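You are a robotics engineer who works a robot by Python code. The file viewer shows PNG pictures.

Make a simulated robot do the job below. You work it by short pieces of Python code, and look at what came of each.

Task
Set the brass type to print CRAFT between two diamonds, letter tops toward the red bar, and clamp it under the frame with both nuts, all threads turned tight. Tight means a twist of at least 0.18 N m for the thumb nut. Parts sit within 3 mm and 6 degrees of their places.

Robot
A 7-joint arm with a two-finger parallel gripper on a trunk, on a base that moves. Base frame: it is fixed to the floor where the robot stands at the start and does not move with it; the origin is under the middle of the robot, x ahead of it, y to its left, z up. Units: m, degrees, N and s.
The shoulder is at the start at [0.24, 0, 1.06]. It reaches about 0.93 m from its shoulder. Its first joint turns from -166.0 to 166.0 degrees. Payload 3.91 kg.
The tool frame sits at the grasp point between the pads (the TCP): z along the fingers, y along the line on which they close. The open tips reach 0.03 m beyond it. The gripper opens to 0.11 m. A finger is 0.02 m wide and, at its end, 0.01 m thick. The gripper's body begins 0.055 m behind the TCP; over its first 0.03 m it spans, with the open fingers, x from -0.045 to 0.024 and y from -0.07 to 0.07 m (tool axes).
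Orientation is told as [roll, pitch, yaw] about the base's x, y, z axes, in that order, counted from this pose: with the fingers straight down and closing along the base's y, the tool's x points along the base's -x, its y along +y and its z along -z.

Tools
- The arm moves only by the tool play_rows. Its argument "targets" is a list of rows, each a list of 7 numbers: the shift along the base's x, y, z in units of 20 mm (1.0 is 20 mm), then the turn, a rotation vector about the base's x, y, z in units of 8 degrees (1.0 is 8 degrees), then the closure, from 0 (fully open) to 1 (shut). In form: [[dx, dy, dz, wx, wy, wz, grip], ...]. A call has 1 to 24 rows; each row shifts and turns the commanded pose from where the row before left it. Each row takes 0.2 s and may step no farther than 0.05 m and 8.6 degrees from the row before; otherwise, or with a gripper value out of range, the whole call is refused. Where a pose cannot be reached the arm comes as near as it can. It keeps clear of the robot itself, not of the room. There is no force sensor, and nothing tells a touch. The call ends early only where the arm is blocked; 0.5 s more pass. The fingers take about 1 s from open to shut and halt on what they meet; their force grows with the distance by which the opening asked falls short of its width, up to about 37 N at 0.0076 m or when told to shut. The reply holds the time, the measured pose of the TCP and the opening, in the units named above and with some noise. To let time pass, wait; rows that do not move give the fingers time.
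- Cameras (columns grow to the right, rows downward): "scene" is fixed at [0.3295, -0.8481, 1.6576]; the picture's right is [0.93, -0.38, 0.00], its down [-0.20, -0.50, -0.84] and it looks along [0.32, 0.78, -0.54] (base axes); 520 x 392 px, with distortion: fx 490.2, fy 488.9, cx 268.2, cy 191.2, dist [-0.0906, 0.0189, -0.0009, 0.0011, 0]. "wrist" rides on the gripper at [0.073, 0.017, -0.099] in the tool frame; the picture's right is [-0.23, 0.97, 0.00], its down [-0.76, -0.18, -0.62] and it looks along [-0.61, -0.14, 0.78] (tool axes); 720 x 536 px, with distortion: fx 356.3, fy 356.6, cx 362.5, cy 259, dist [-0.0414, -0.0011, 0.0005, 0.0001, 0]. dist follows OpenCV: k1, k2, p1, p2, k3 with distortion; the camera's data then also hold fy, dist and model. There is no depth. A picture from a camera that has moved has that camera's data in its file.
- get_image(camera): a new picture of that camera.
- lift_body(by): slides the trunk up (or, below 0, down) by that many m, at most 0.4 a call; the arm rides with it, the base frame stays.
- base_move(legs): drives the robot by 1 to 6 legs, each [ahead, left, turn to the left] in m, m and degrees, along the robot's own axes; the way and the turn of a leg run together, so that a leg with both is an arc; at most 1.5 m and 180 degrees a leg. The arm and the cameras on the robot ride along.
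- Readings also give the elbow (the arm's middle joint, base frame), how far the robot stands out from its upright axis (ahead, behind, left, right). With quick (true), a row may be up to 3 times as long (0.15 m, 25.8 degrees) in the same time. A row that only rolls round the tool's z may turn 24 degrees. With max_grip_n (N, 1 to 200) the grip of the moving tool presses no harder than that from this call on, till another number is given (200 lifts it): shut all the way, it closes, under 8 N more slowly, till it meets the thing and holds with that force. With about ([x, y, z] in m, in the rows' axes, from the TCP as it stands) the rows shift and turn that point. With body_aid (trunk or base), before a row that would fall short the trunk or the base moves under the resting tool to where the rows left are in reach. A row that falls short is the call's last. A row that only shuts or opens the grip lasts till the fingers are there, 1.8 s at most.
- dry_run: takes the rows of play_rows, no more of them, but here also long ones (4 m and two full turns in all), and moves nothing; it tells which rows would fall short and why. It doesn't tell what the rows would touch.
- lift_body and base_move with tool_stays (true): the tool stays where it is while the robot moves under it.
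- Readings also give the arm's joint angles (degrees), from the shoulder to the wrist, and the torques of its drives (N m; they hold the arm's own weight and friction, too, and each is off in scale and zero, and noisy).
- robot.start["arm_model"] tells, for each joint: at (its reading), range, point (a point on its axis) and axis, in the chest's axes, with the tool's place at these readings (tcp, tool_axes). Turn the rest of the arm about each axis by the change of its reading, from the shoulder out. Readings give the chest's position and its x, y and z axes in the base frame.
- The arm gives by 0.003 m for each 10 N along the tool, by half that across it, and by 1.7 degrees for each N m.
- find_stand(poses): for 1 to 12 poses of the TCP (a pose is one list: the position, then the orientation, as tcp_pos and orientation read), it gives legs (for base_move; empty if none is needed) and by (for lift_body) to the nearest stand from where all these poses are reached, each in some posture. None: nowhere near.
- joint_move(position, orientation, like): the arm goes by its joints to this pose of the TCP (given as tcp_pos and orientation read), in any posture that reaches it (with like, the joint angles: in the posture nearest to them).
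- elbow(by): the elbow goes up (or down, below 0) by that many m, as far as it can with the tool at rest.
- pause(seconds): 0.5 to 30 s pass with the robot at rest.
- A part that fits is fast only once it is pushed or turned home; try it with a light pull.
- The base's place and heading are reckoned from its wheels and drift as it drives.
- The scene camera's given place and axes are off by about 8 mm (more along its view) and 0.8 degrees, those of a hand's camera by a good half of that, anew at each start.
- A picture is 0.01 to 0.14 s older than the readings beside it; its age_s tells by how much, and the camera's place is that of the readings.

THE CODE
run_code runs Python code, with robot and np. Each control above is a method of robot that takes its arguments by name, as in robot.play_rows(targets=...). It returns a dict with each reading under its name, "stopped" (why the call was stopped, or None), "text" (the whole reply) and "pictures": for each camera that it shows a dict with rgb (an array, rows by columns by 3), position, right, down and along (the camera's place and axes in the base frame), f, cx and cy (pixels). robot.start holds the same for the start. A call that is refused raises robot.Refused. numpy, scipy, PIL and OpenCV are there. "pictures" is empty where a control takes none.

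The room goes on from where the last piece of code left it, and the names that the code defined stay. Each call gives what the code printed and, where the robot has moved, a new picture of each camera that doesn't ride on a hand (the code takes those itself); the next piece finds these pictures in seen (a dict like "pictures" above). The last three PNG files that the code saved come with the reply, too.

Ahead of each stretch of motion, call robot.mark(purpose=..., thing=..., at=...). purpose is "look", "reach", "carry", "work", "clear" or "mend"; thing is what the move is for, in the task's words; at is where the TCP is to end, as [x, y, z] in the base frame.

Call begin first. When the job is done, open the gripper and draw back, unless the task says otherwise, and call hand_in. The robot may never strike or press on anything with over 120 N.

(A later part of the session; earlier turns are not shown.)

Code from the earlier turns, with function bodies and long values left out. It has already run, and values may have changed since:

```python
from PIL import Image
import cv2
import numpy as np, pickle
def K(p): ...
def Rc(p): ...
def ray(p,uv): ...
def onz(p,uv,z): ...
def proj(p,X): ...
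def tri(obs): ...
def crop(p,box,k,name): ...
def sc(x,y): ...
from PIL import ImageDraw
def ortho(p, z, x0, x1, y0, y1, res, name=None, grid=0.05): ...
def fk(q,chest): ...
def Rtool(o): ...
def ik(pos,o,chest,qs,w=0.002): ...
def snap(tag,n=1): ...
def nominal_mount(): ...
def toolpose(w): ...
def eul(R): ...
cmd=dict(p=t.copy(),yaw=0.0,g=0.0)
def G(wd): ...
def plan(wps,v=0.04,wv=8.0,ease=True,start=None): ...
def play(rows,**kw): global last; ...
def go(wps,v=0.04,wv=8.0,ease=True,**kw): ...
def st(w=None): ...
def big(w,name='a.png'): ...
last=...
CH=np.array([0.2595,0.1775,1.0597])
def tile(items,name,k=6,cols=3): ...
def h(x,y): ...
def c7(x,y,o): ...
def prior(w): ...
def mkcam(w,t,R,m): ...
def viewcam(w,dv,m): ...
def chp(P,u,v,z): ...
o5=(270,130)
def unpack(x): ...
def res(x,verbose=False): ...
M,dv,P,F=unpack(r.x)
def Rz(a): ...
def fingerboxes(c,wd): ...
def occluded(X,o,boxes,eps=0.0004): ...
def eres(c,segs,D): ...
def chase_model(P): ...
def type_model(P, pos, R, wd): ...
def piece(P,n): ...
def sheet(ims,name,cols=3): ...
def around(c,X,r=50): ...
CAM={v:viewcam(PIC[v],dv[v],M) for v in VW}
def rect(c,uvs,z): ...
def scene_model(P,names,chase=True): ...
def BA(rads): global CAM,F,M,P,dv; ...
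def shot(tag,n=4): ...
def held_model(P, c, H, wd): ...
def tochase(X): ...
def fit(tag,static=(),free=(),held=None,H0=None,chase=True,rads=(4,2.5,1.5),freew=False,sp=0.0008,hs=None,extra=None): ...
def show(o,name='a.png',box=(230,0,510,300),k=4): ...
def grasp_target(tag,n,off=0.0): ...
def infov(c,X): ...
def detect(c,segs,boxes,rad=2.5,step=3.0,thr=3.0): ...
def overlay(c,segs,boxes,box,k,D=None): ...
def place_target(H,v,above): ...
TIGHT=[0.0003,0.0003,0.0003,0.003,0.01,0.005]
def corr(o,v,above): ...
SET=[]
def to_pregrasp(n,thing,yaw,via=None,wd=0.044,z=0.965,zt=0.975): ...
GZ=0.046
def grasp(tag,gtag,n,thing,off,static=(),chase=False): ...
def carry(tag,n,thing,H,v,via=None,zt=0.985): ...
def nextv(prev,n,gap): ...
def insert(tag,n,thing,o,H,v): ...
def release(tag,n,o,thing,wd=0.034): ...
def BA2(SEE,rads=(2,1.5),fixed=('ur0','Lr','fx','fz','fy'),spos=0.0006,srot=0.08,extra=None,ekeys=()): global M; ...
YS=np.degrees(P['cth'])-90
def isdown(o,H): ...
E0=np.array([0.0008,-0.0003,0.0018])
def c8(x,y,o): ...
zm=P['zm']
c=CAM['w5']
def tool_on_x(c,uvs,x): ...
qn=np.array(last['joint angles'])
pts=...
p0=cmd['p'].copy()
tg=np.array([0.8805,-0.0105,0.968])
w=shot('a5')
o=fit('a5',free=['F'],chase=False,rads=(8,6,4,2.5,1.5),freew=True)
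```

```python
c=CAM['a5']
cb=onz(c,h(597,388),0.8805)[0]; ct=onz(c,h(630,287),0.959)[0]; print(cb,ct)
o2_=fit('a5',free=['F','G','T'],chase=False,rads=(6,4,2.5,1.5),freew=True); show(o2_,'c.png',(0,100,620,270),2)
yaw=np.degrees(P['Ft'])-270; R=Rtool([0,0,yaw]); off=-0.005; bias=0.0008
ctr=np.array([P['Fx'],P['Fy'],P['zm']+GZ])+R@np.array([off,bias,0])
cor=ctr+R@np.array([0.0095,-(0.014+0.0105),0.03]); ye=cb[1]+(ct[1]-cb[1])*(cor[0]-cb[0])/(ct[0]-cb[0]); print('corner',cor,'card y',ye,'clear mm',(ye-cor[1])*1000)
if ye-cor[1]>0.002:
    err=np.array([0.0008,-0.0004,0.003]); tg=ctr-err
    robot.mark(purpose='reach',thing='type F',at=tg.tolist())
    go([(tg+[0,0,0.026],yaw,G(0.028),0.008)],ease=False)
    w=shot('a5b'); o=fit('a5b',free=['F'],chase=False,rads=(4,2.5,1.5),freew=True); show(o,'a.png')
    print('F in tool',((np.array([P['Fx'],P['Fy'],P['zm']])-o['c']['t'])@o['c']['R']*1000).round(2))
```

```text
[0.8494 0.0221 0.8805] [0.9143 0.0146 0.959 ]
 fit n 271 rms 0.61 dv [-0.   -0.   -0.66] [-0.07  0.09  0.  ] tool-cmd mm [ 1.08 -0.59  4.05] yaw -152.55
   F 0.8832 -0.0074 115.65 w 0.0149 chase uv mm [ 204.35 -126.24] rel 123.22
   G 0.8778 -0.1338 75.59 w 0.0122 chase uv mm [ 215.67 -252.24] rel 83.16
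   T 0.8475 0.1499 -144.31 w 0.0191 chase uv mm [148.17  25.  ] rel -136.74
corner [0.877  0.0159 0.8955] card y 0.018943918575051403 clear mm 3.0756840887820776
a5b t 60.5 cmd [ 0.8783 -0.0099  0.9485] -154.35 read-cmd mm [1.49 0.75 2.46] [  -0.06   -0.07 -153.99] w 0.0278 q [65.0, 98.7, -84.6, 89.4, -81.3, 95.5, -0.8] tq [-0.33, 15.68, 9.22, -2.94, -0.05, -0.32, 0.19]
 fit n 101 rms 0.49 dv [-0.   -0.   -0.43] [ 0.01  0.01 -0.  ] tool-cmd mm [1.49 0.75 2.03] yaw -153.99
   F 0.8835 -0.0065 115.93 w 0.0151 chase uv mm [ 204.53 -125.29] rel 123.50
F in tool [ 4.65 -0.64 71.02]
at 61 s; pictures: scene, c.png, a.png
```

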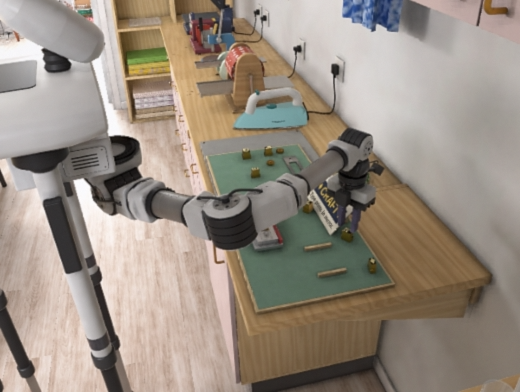

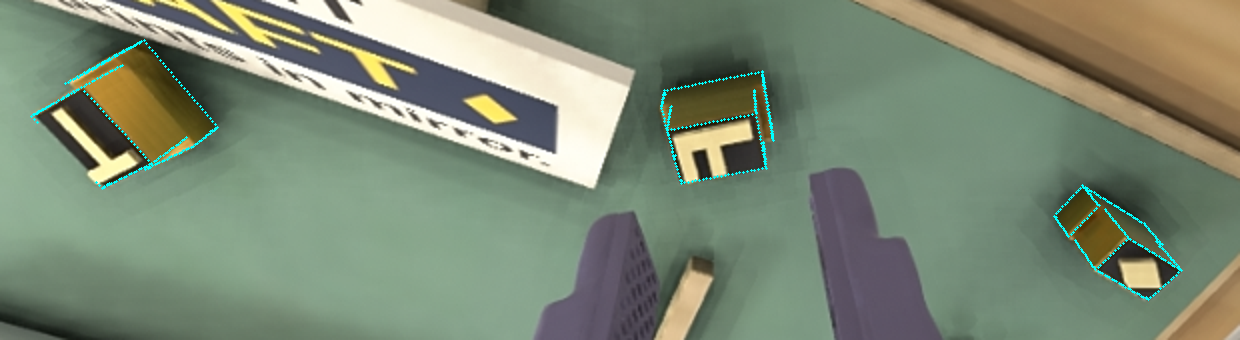

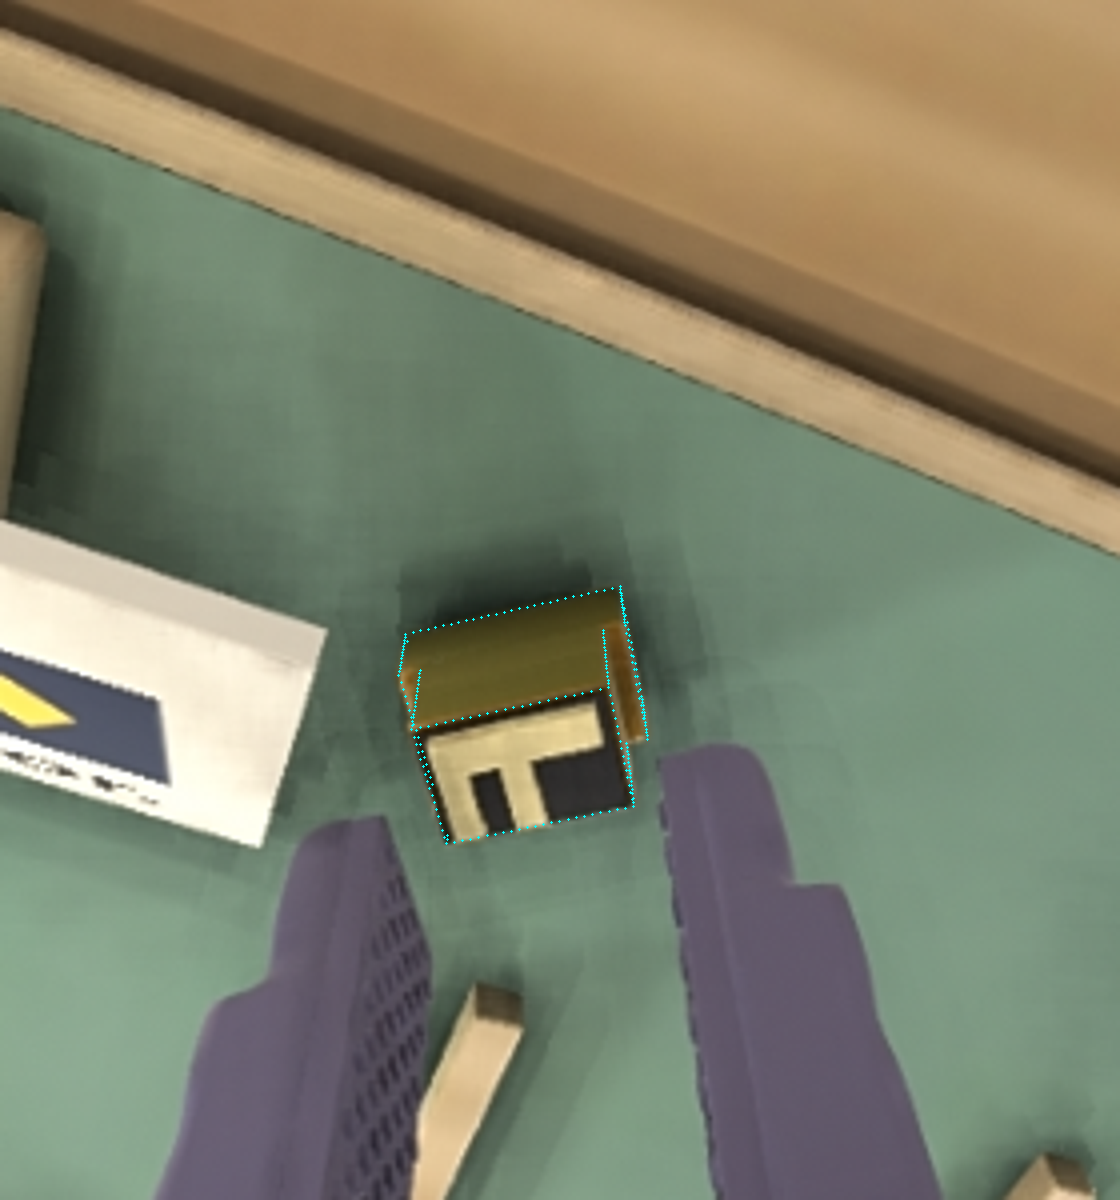

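```python
tg=cmd['p']+[0,0,-0.0255]
robot.mark(purpose='reach',thing='type F',at=tg.tolist())
rows,_=plan([(tg,cmd['yaw'],G(0.028),0.008)])
play(rows+[[0,0,0,0,0,0,1.0]],max_grip_n=15)
w=shot('g5'); o=fit('g5',held='F',H0=[0.0046,0,w['pr'][0][2]-P['zm'],0,0,0],chase=False,rads=(6,4,2.5,1.5),hs=[0.003,0.0005,0.0005,0.003,0.006,0.005]); show(o,'b.png'); H=o['H'].copy()
FLIP=0
def place_target(H,v,above):
    yaw=YS+FLIP+np.degrees(H[5])
    R=Rtool([0,0,yaw]); foot=chp(P,0,v,P['zf']+above)
    return foot-R@np.array([H[0],H[1],H[2]]),yaw
def corr(o,v,above):
    uvz=tochase(o['pos']); d=Rz(P['cth'])@np.array([-uvz[0],v-uvz[1],0]); d[2]=P['zf']+above-o['pos'][2]
    return d,-((np.degrees(o['th']-P['cth'])+90)%180-90)
FLIP=-180; P['Fw']=0.0153
vt=nextv('A','F',0.0015); tg,yaw=place_target(H,vt,0.0145); print(vt,tg,yaw)
rows,_=plan([(cmd['p']+[0,0,0.06],cmd['yaw'],1),(np.r_[tg[:2],0.985],yaw,1),(tg,yaw,1),(tg-[0,0,0.016],yaw,1)],v=0.04,wv=10)
print(len(rows),robot.dry_run(targets=rows)['text'])
```

```text
g5 t 62.6 cmd [ 0.8783 -0.0099  0.923 ] -154.35 read-cmd mm [0.57 0.34 1.79] [  -0.02    0.01 -154.01] w 0.0226 q [65.4, 96.9, -86.5, 90.6, -83.0, 93.5, -0.4] tq [-0.21, 16.0, 8.48, -2.33, -0.08, -0.36, 0.16]
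 fit n 65 rms 0.64 dv [0. 0. 0.] [ 0. -0.  0.] tool-cmd mm [0.57 0.34 1.79] yaw -154.01
  held H [ 4.01  0.33 45.71] [ 0.12  2.59 -0.04] foot [ 0.8834 -0.0077  0.8791] chase uv mm [ 204.54 -126.45] above floor -13.24 rel th -56.40 lean [-2.09 -1.55]
0.026006265231271756 [0.7016 0.1743 0.9526] -277.60706822576515
17 every row is in reach
at 63 s; pictures: scene, b.png
```

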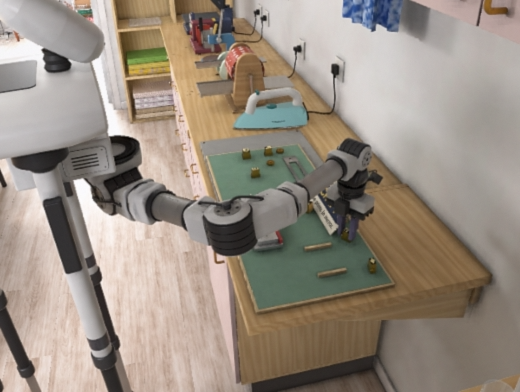

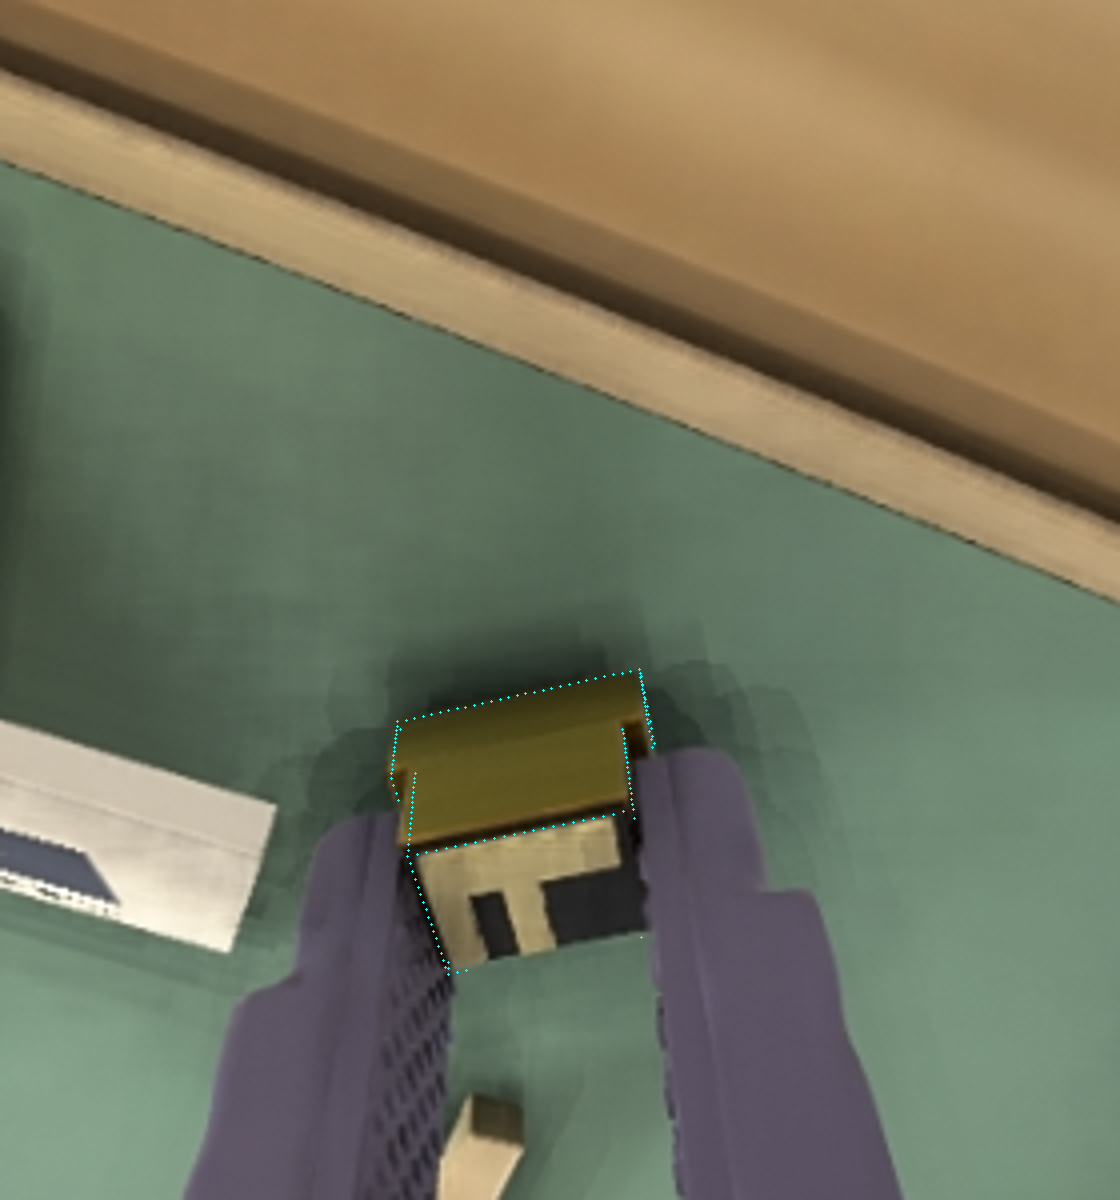

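```python
o=fit('g5',held='F',H0=[0.0047,0,0.0455,0,0,0],chase=False,rads=(1.5,1.2),hs=[0.003,0.0005,0.0005,0.002,0.001,0.005]); show(o,'b.png',(310,150,410,260),8); H=o['H'].copy()
def carry(tag,n,thing,H,v,via=None,zt=0.985,rads=(2.5,1.5),static=None):
    tg,yaw=place_target(H,v,0.0145); tg=tg-E0
    p0=cmd['p'].copy(); vv=Rz(P['cth'])[:,1]
    dirn=(tg-p0)*[1,1,0]; dirn/=np.linalg.norm(dirn)
    robot.mark(purpose='carry',thing=thing,at=tg.tolist())
    wps=[(p0+[0,0,0.04],cmd['yaw'],1,0.02),(np.r_[(p0+dirn*0.008)[:2],zt],cmd['yaw']+np.clip(yaw-cmd['yaw'],-6,6),1,0.03)]
    if via: wps+=via
    wps+=[(np.r_[(tg+vv*0.006-dirn*0.003)[:2],zt],yaw,1,0.035),(tg+vv*0.003+[0,0,0.012],yaw,1,0.02),(tg,yaw,1,0.008)]
    go(wps)
    w=shot(tag); fit(tag,rads=(6,4),extra=lambda Pp:([],sum([piece(Pp,k)[1] for k in SET],[])+type_model(Pp,*held_model(Pp,CAM[tag],H,0),Pp[n+'w'])[1]))
    o=fit(tag,static=SET if static is None else static,held=n,H0=H,rads=rads,hs=TIGHT)
    return o
if abs(H[0]-0.0047)<0.001:
    o=carry('h5','F','type F',H,vt); show(o)
```

```text
fit n 86 rms 0.39 dv [0. 0. 0.] [-0. -0. -0.] tool-cmd mm [0.57 0.34 1.79] yaw -154.01
  held H [ 4.99 -0.   45.15] [-0.03  0.    0.02] foot [ 0.8833 -0.0074  0.8797] chase uv mm [ 204.44 -126.18] above floor -12.70 rel th -56.46 lean [-0.01  0.  ]
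h5 t 67.5 cmd [0.7006 0.1757 0.9502] -277.55 read-cmd mm [ 1.9  -0.49  3.41] [ 0.04 -0.31 82.77] w 0.0223 q [70.5, 110.4, -80.7, 132.1, -68.6, 82.7, 159.3] tq [-0.91, 11.07, 7.03, -5.41, -0.07, -0.46, 0.15]
 fit n 277 rms 0.35 dv [-0.57 -0.14 -0.63] [-0.01 -0.01  0.01] tool-cmd mm [ 1.33 -0.63  2.78] yaw 82.78
 fit n 661 rms 0.45 dv [-0.5  -0.28 -0.75] [0.1  0.08 0.03] tool-cmd mm [ 1.39 -0.77  2.66] yaw 82.79
  held H [ 5.04  0.12 44.94] [-0.09 -0.19  0.14] foot [0.7011 0.1703 0.9079] chase uv mm [ 0.42 25.95] above floor 15.54 rel th 180.22 lean [ 0.22 -0.59]
at 68 s; pictures: scene, b.png, a.png
```

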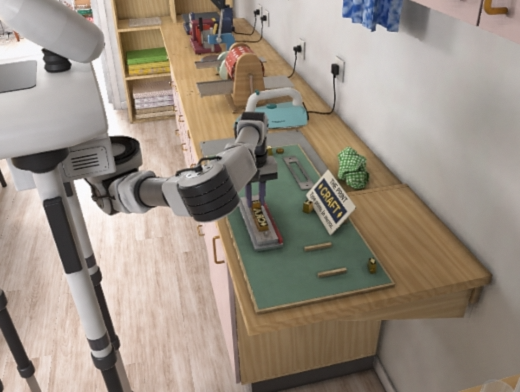

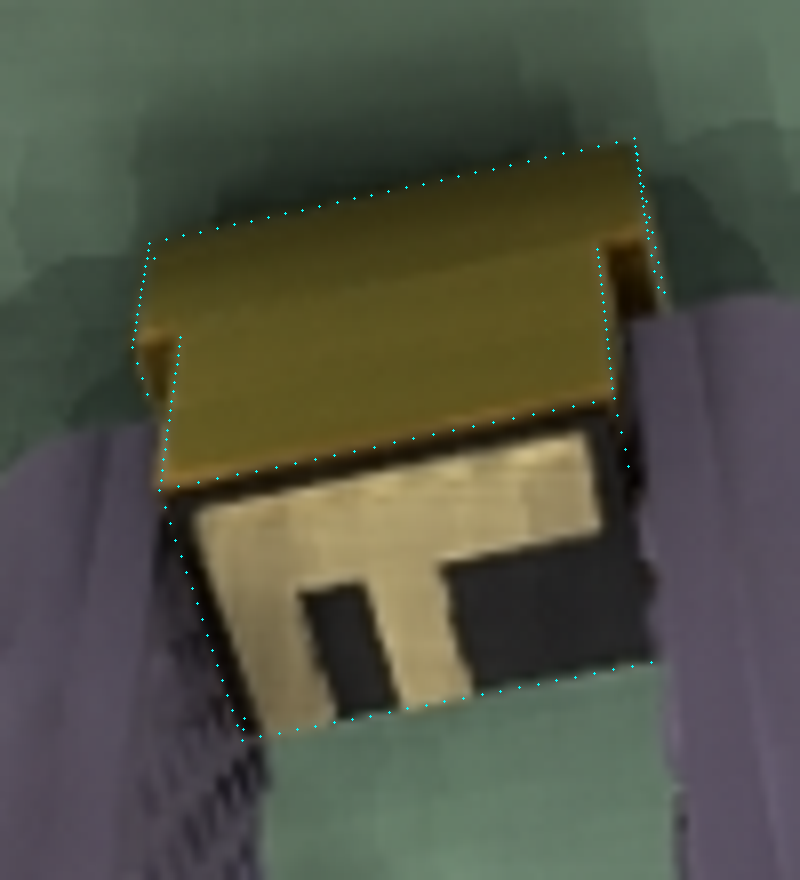

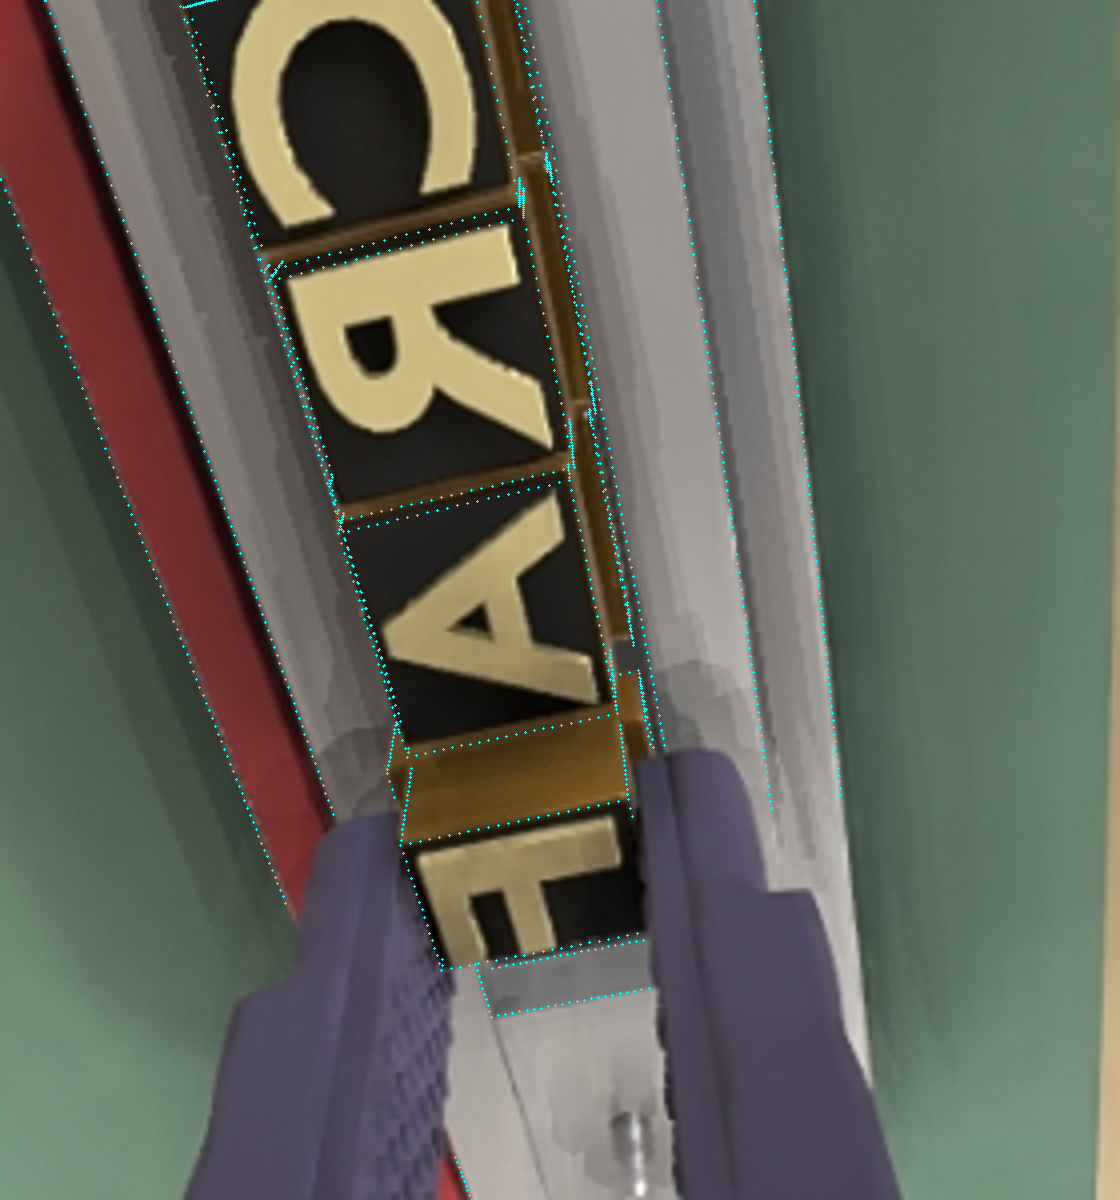

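```python
_detect=detect
def lettermask(c):
    im=c['rgb'].astype(int); r,g,b=im[...,0],im[...,1],im[...,2]
    m=((r>135)&(g>120)&(b>62)&(r-b>42)&(g-b>32)&(r>=g)).astype(np.uint8)
    m=cv2.morphologyEx(m,cv2.MORPH_OPEN,np.ones((3,3),np.uint8))
    return cv2.dilate(m,np.ones((3,3),np.uint8))
def detect(c,segs,boxes,rad=2.5,step=3.0,thr=3.0):
    D=_detect(c,segs,boxes,rad,step,thr)
    if not len(D) or not USEMASK: return D
    m=lettermask(c); u=np.clip(D[:,2].round().astype(int),0,719); v=np.clip(D[:,3].round().astype(int),0,535)
    return D[m[v,u]==0]
USEMASK=True
E0=np.array([0.0012,-0.0005,0.0020])
def insert(tag,n,thing,o,H,v,above=-0.0008):
    d,dy=corr(o,v,above)
    err=o['c']['t']-o['c']['cmd']['p']
    d[:2]+=0.6*(err-E0)[:2]; d[2]+=0.5*(err-E0)[2]
    if abs(dy)<0.4: dy=0
    tg=cmd['p']+d; print(' move mm',(d*1000).round(2),dy)
    robot.mark(purpose='carry',thing=thing,at=tg.tolist())
    go([(cmd['p']+[d[0],d[1],-0.0015],cmd['yaw']+dy,1,0.0015),(tg,cmd['yaw']+dy,1,0.004)],ease=False)
    w=shot(tag); fit(tag,rads=(4,2.5),extra=lambda Pp:([],sum([piece(Pp,k)[1] for k in SET],[])+type_model(Pp,*held_model(Pp,CAM[tag],H,0),Pp[n+'w'])[1]))
    return fit(tag,static=SET,held=n,H0=H,rads=(2,1.5),hs=[0.0005,0.0003,0.001,0.003,0.01,0.005])
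o=insert('p5','F','type F',o,H,vt-0.0003,above=0.0003); show(o,'a.png')
Image.fromarray(lettermask(o['c'])*255).save('c.png')
def chortho(c,z,name,v0=-0.11,v1=0.11,u0=-0.04,u1=0.04,res=0.00015):
    us=np.arange(u1,u0,-res); vs=np.arange(v1,v0,-res); U,V=np.meshgrid(us,vs,indexing='ij')
    X=np.c_[U.ravel(),V.ravel(),np.zeros(U.size)]@Rz(P['cth']).T+[P['cx'],P['cy'],z]
    uv=proj(c,X).astype(np.float32); uv[~infov(c,X)]=-10
    I=Image.fromarray(cv2.remap(c['rgb'],uv[:,0].reshape(U.shape),uv[:,1].reshape(U.shape),cv2.INTER_CUBIC)); d=ImageDraw.Draw(I)
    for v in np.arange(np.ceil(v0*200)/200,v1,0.005):
        x=(v1-v)/res; d.line([(x,0),(x,8)],fill=(0,255,255)); d.line([(x,u1/res-2),(x,u1/res+2)],fill=(0,255,255))
        if round(v*1000)%10==0: d.text((x-8,10),'%d'%round(v*1000),fill=(0,255,255))
    for u in np.arange(np.ceil(u0*200)/200,u1,0.005):
        y=(u1-u)/res; d.line([(0,y),(8,y)],fill=(0,255,255)); d.text((10,y-5),'%d'%round(u*1000),fill=(0,255,255))
    if name: I.save(name)
    return I
sheet([chortho(CAM[v],0.892+0.028,None,-0.07,0.07,-0.016,0.016,0.0001) for v in('r4','p5','a4','a5')],'b.png',1)
```

```text
move mm [ -0.33  -0.35 -14.91] 0
p5 t 68.9 cmd [0.7002 0.1753 0.9353] -277.55 read-cmd mm [ 1.37 -0.59  2.49] [ 0.01 -0.3  82.74] w 0.0223 q [70.2, 109.7, -83.0, 132.9, -70.7, 81.3, 159.7] tq [0.1, 11.5, 7.67, -4.51, -0.03, -0.31, 0.17]
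 fit n 275 rms 0.25 dv [-0.08 -0.63 -0.32] [-0.01 -0.02  0.01] tool-cmd mm [ 1.29 -1.22  2.17] yaw 82.75
 fit n 620 rms 0.47 dv [ 0.09 -0.39 -0.51] [-0.04  0.16  0.02] tool-cmd mm [ 1.47 -0.98  1.98] yaw 82.76
  held H [ 4.95 -0.28 45.29] [-0.    0.18 -0.03] foot [0.7012 0.1695 0.892 ] chase uv mm [ 0.64 25.2 ] above floor -0.39 rel th 180.36 lean [ 0.17 -0.06]
at 69 s; pictures: scene, a.png, c.png, b.png
```

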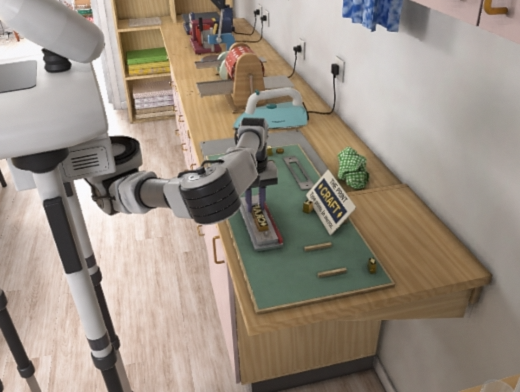

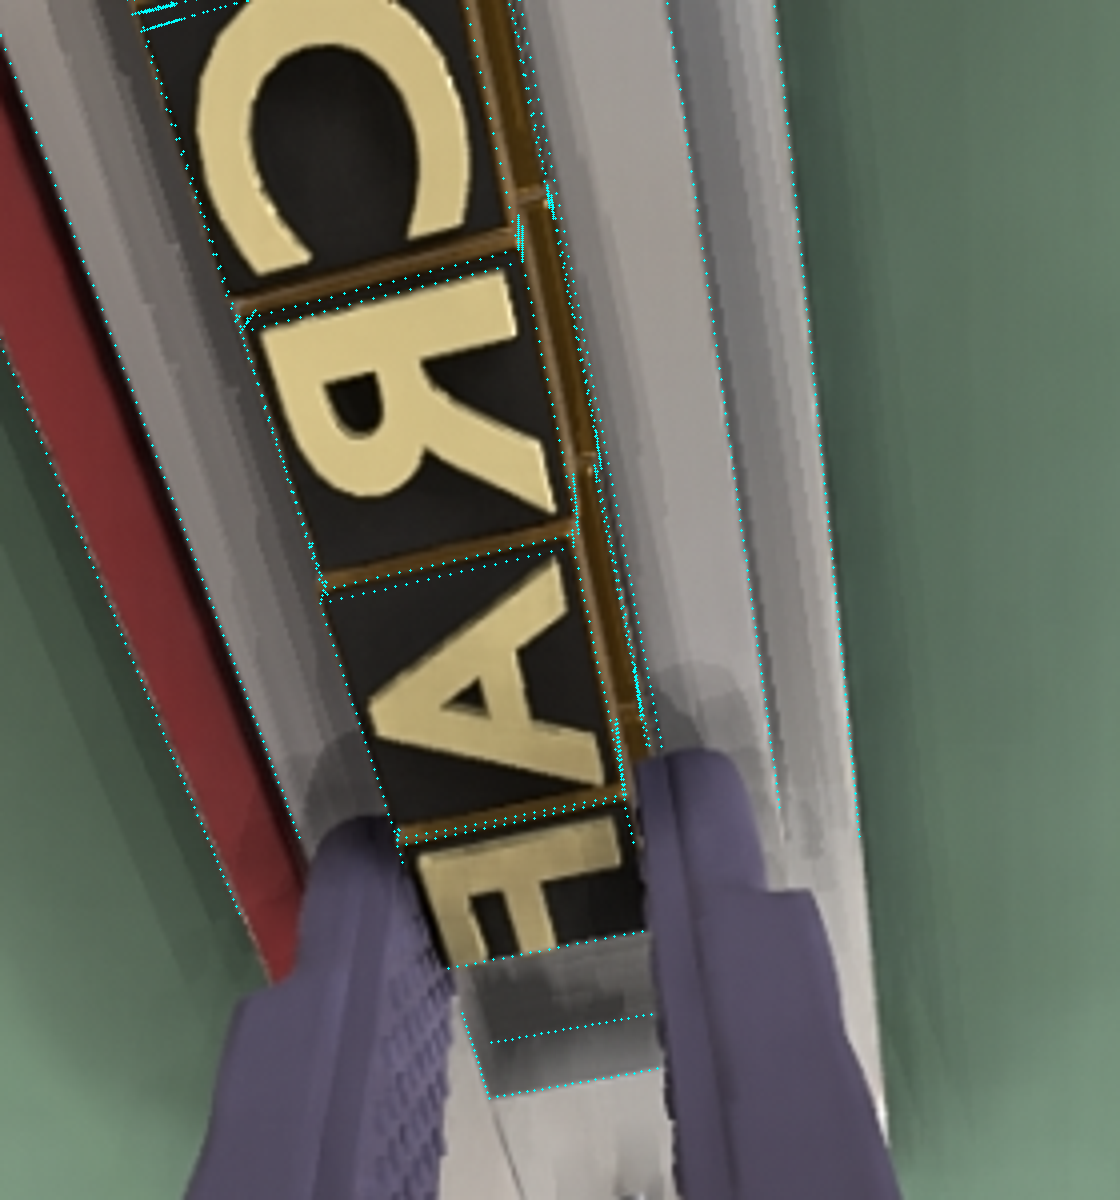

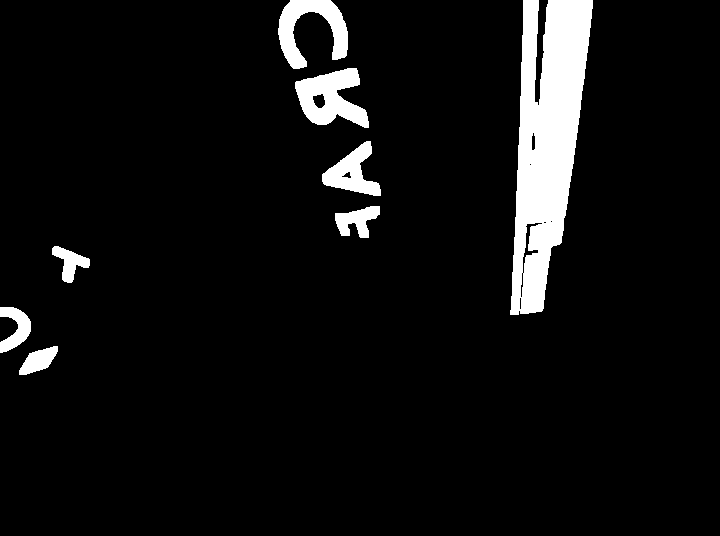

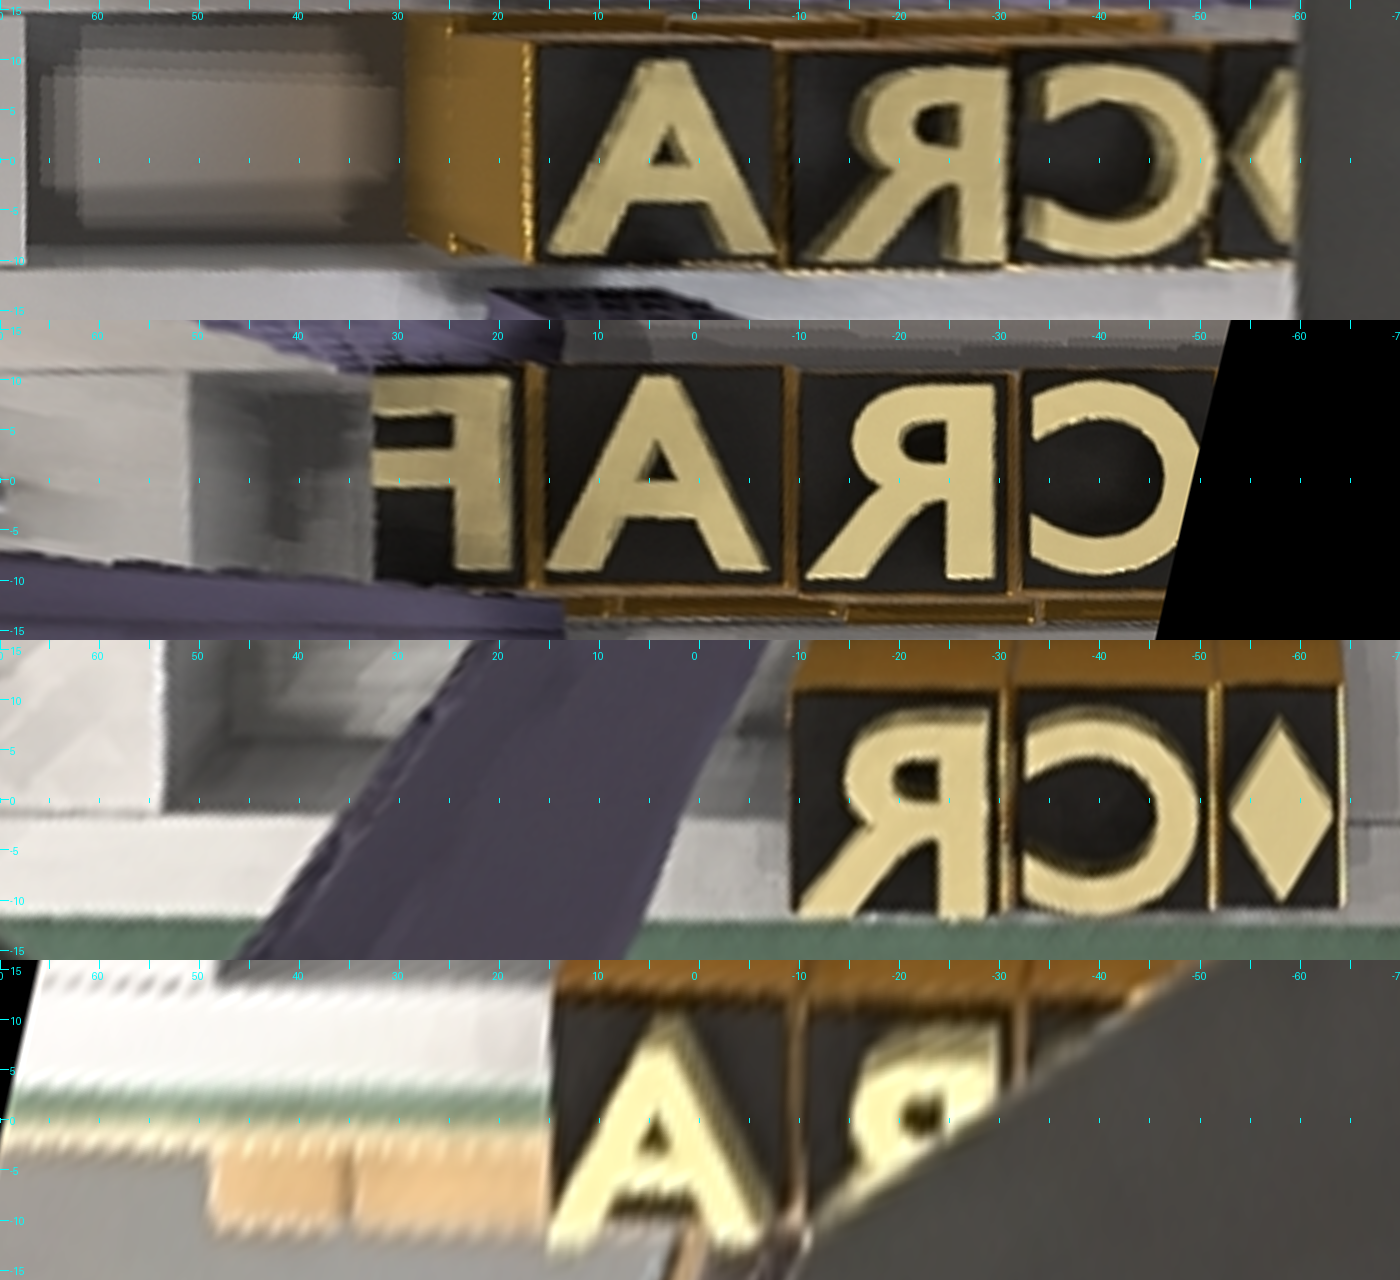

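```python
vv=Rz(P['cth'])[:,1]; uu=Rz(P['cth'])[:,0]
tg=cmd['p']-vv*0.0026-uu*0.0003+[0,0,-0.0004]
robot.mark(purpose='work',thing='type F, closing up the row',at=tg.tolist())
go([(tg+[0,0,0.0006],cmd['yaw'],1,0.001),(tg,cmd['yaw'],1,0.001)],ease=False)
w=shot('p5b'); fit('p5b',rads=(4,2.5),extra=lambda Pp:([],sum([piece(Pp,k)[1] for k in SET],[])+type_model(Pp,*held_model(Pp,CAM['p5b'],H,0),Pp['Fw'])[1]))
o=fit('p5b',held='F',H0=H,rads=(2,1.5),hs=[0.0005,0.0003,0.001,0.003,0.01,0.005],extra=lambda Pp:([],sum([piece(Pp,k)[1] for k in SET],[]))); show(o)
sheet([chortho(CAM[v],0.892+0.028,None,-0.07,0.07,-0.016,0.016,0.0001) for v in('p5','p5b')],'b.png',1)
```

```text
p5b t 69.8 cmd [0.6996 0.1728 0.9349] -277.55 read-cmd mm [0.47 0.23 2.45] [-0.08 -0.28 82.78] w 0.0223 q [70.6, 109.7, -83.0, 133.2, -70.8, 81.2, 159.6] tq [-0.16, 11.5, 6.87, -3.75, 0.27, 0.1, 0.27]
 fit n 266 rms 0.28 dv [ 0.33 -0.27 -0.53] [-0.   -0.02 -0.02] tool-cmd mm [ 0.8  -0.03  1.93] yaw 82.76
 fit n 304 rms 0.31 dv [ 0.34 -0.27 -0.53] [-0.   -0.02 -0.03] tool-cmd mm [ 0.81 -0.04  1.92] yaw 82.76
  held H [ 4.99 -0.04 45.34] [0.01 0.02 0.03] foot [0.6999 0.168  0.8915] chase uv mm [-0.46 23.5 ] above floor -0.90 rel th 180.30 lean [-0.1  -0.26]
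at 70 s; pictures: scene, a.png, b.png
```

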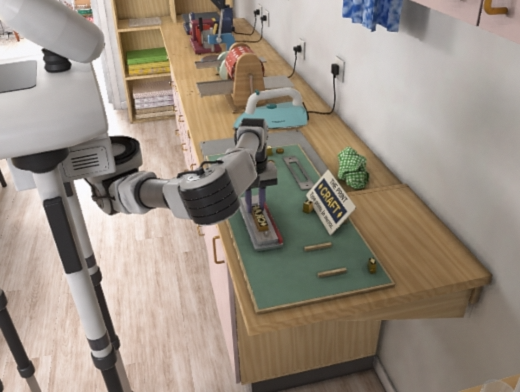

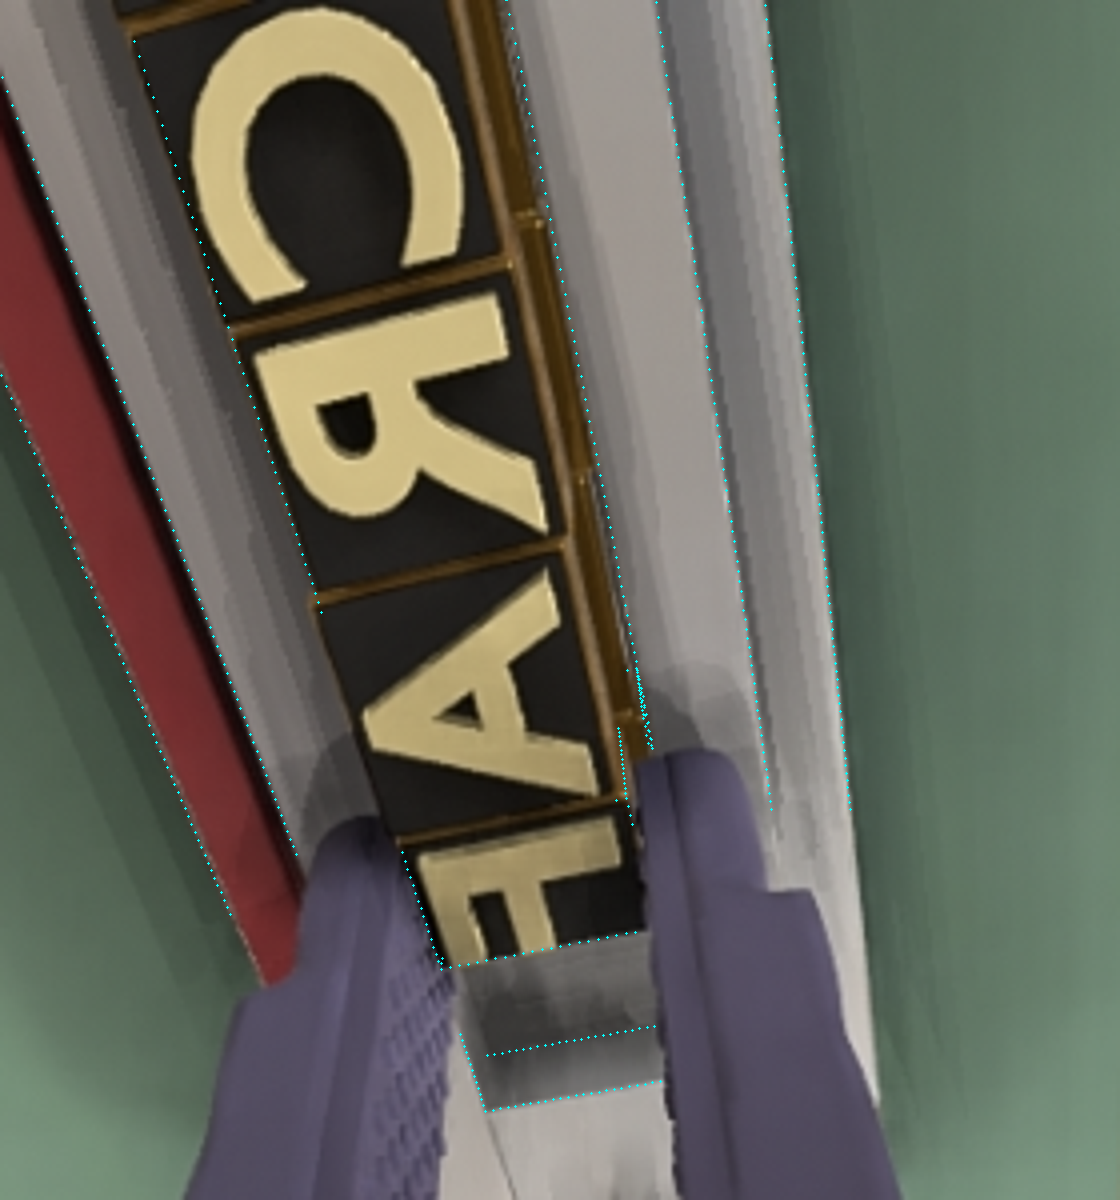

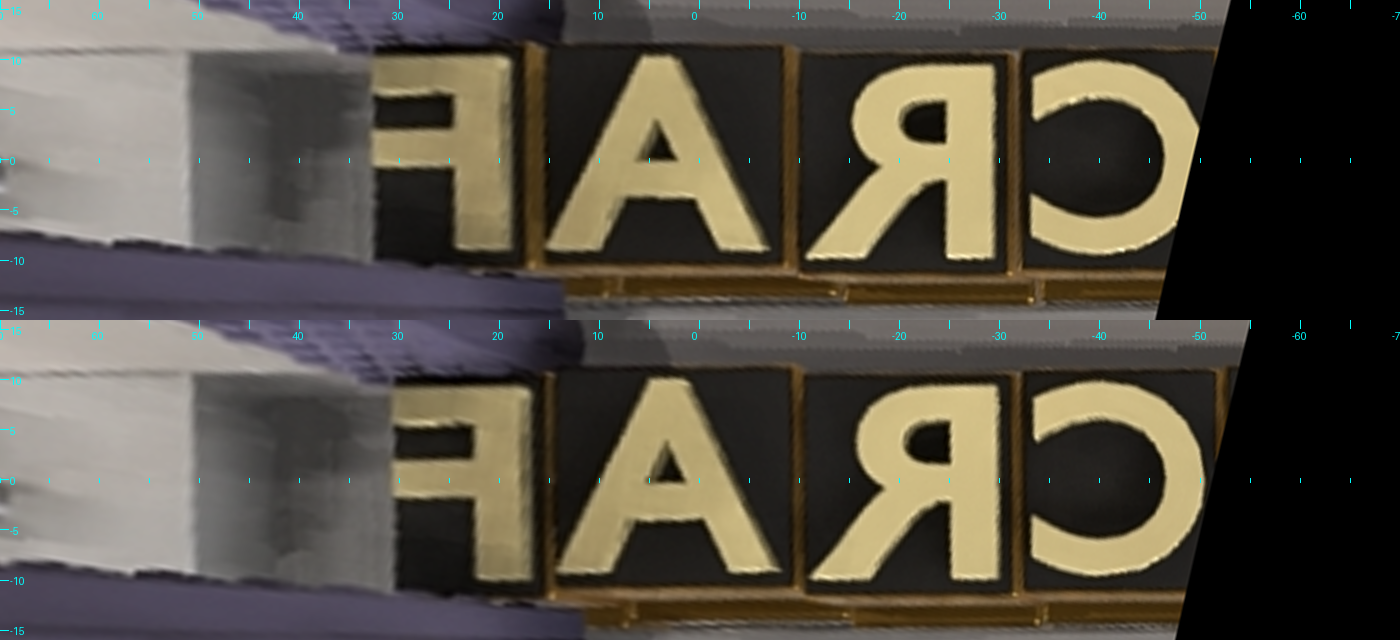

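```python
def setpiece(n,u,v,wd):
    X=chp(P,u,v,0); P[n+'x'],P[n+'y']=X[:2]; P[n+'t']=P['cth']; P[n+'w']=wd; P[n+'z']=0.892
    if n not in SET: SET.append(n)
setpiece('D',0.0003,-0.0580,0.0123);setpiece('C',0.0,-0.0416,0.0198);setpiece('R',-0.0002,-0.0206,0.0213);setpiece('A',0.0004,0.0028,0.0245);setpiece('F',-0.0003,0.0231,0.0154)
robot.mark(purpose='clear',thing='type F',at=cmd['p'].tolist())
play([[0,0,0,0,0,0,G(0.032)]])
w=shot('r5'); q=fit('r5',static=SET,rads=(3,2,1.5)); show(q)
P['Tw']=0.0186; FLIP=0
p0=cmd['p'].copy(); tg=np.array([P['Tx']-0.002,P['Ty']-0.001,0.958]); yaw=np.degrees(P['Tt'])-90
robot.mark(purpose='reach',thing='type T',at=tg.tolist())
go([(p0+[0,0,0.02],cmd['yaw'],cmd['g'],0.02),([p0[0]+0.015,p0[1]-0.002,0.975],cmd['yaw']+5,G(0.034),0.03),([0.825,0.152,0.972],yaw-4,G(0.034),0.04),(tg,yaw,G(0.034),0.02)])
w=shot('a6'); o=fit('a6',free=['T'],chase=False,rads=(5,3,2,1.5),freew=True); show(o,'b.png'); big(w,'c.png')
```

```text
r5 t 70.5 cmd [0.6996 0.1728 0.9349] -277.55 read-cmd mm [ 0.45 -0.89  2.73] [ 0.03  0.18 82.69] w 0.0317 q [70.5, 109.9, -83.1, 133.1, -70.8, 81.5, 159.7] tq [-0.97, 11.49, 7.43, -5.59, 0.01, -0.21, 0.23]
 fit n 713 rms 0.45 dv [ 0.08 -0.11 -0.54] [-0.    0.21  0.02] tool-cmd mm [ 0.53 -1.    2.19] yaw 82.71
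a6 t 73.0 cmd [0.8455 0.1489 0.958 ] -234.31 read-cmd mm [ 0.55 -0.29  3.61] [  0.22   0.04 126.1 ] w 0.0353 q [56.7, 104.0, -84.9, 103.8, -75.2, 91.7, 101.9] tq [-1.22, 14.38, 8.75, -4.4, -0.03, -0.13, 0.08]
 fit n 104 rms 0.43 dv [-0.   -0.   -0.29] [-0.01 -0.01 -0.  ] tool-cmd mm [ 0.55 -0.29  3.32] yaw 126.10
   T 0.8475 0.1498 -144.43 w 0.0182 chase uv mm [148.26  24.9 ] rel -136.86
at 73 s; pictures: scene, a.png, b.png, c.png
```

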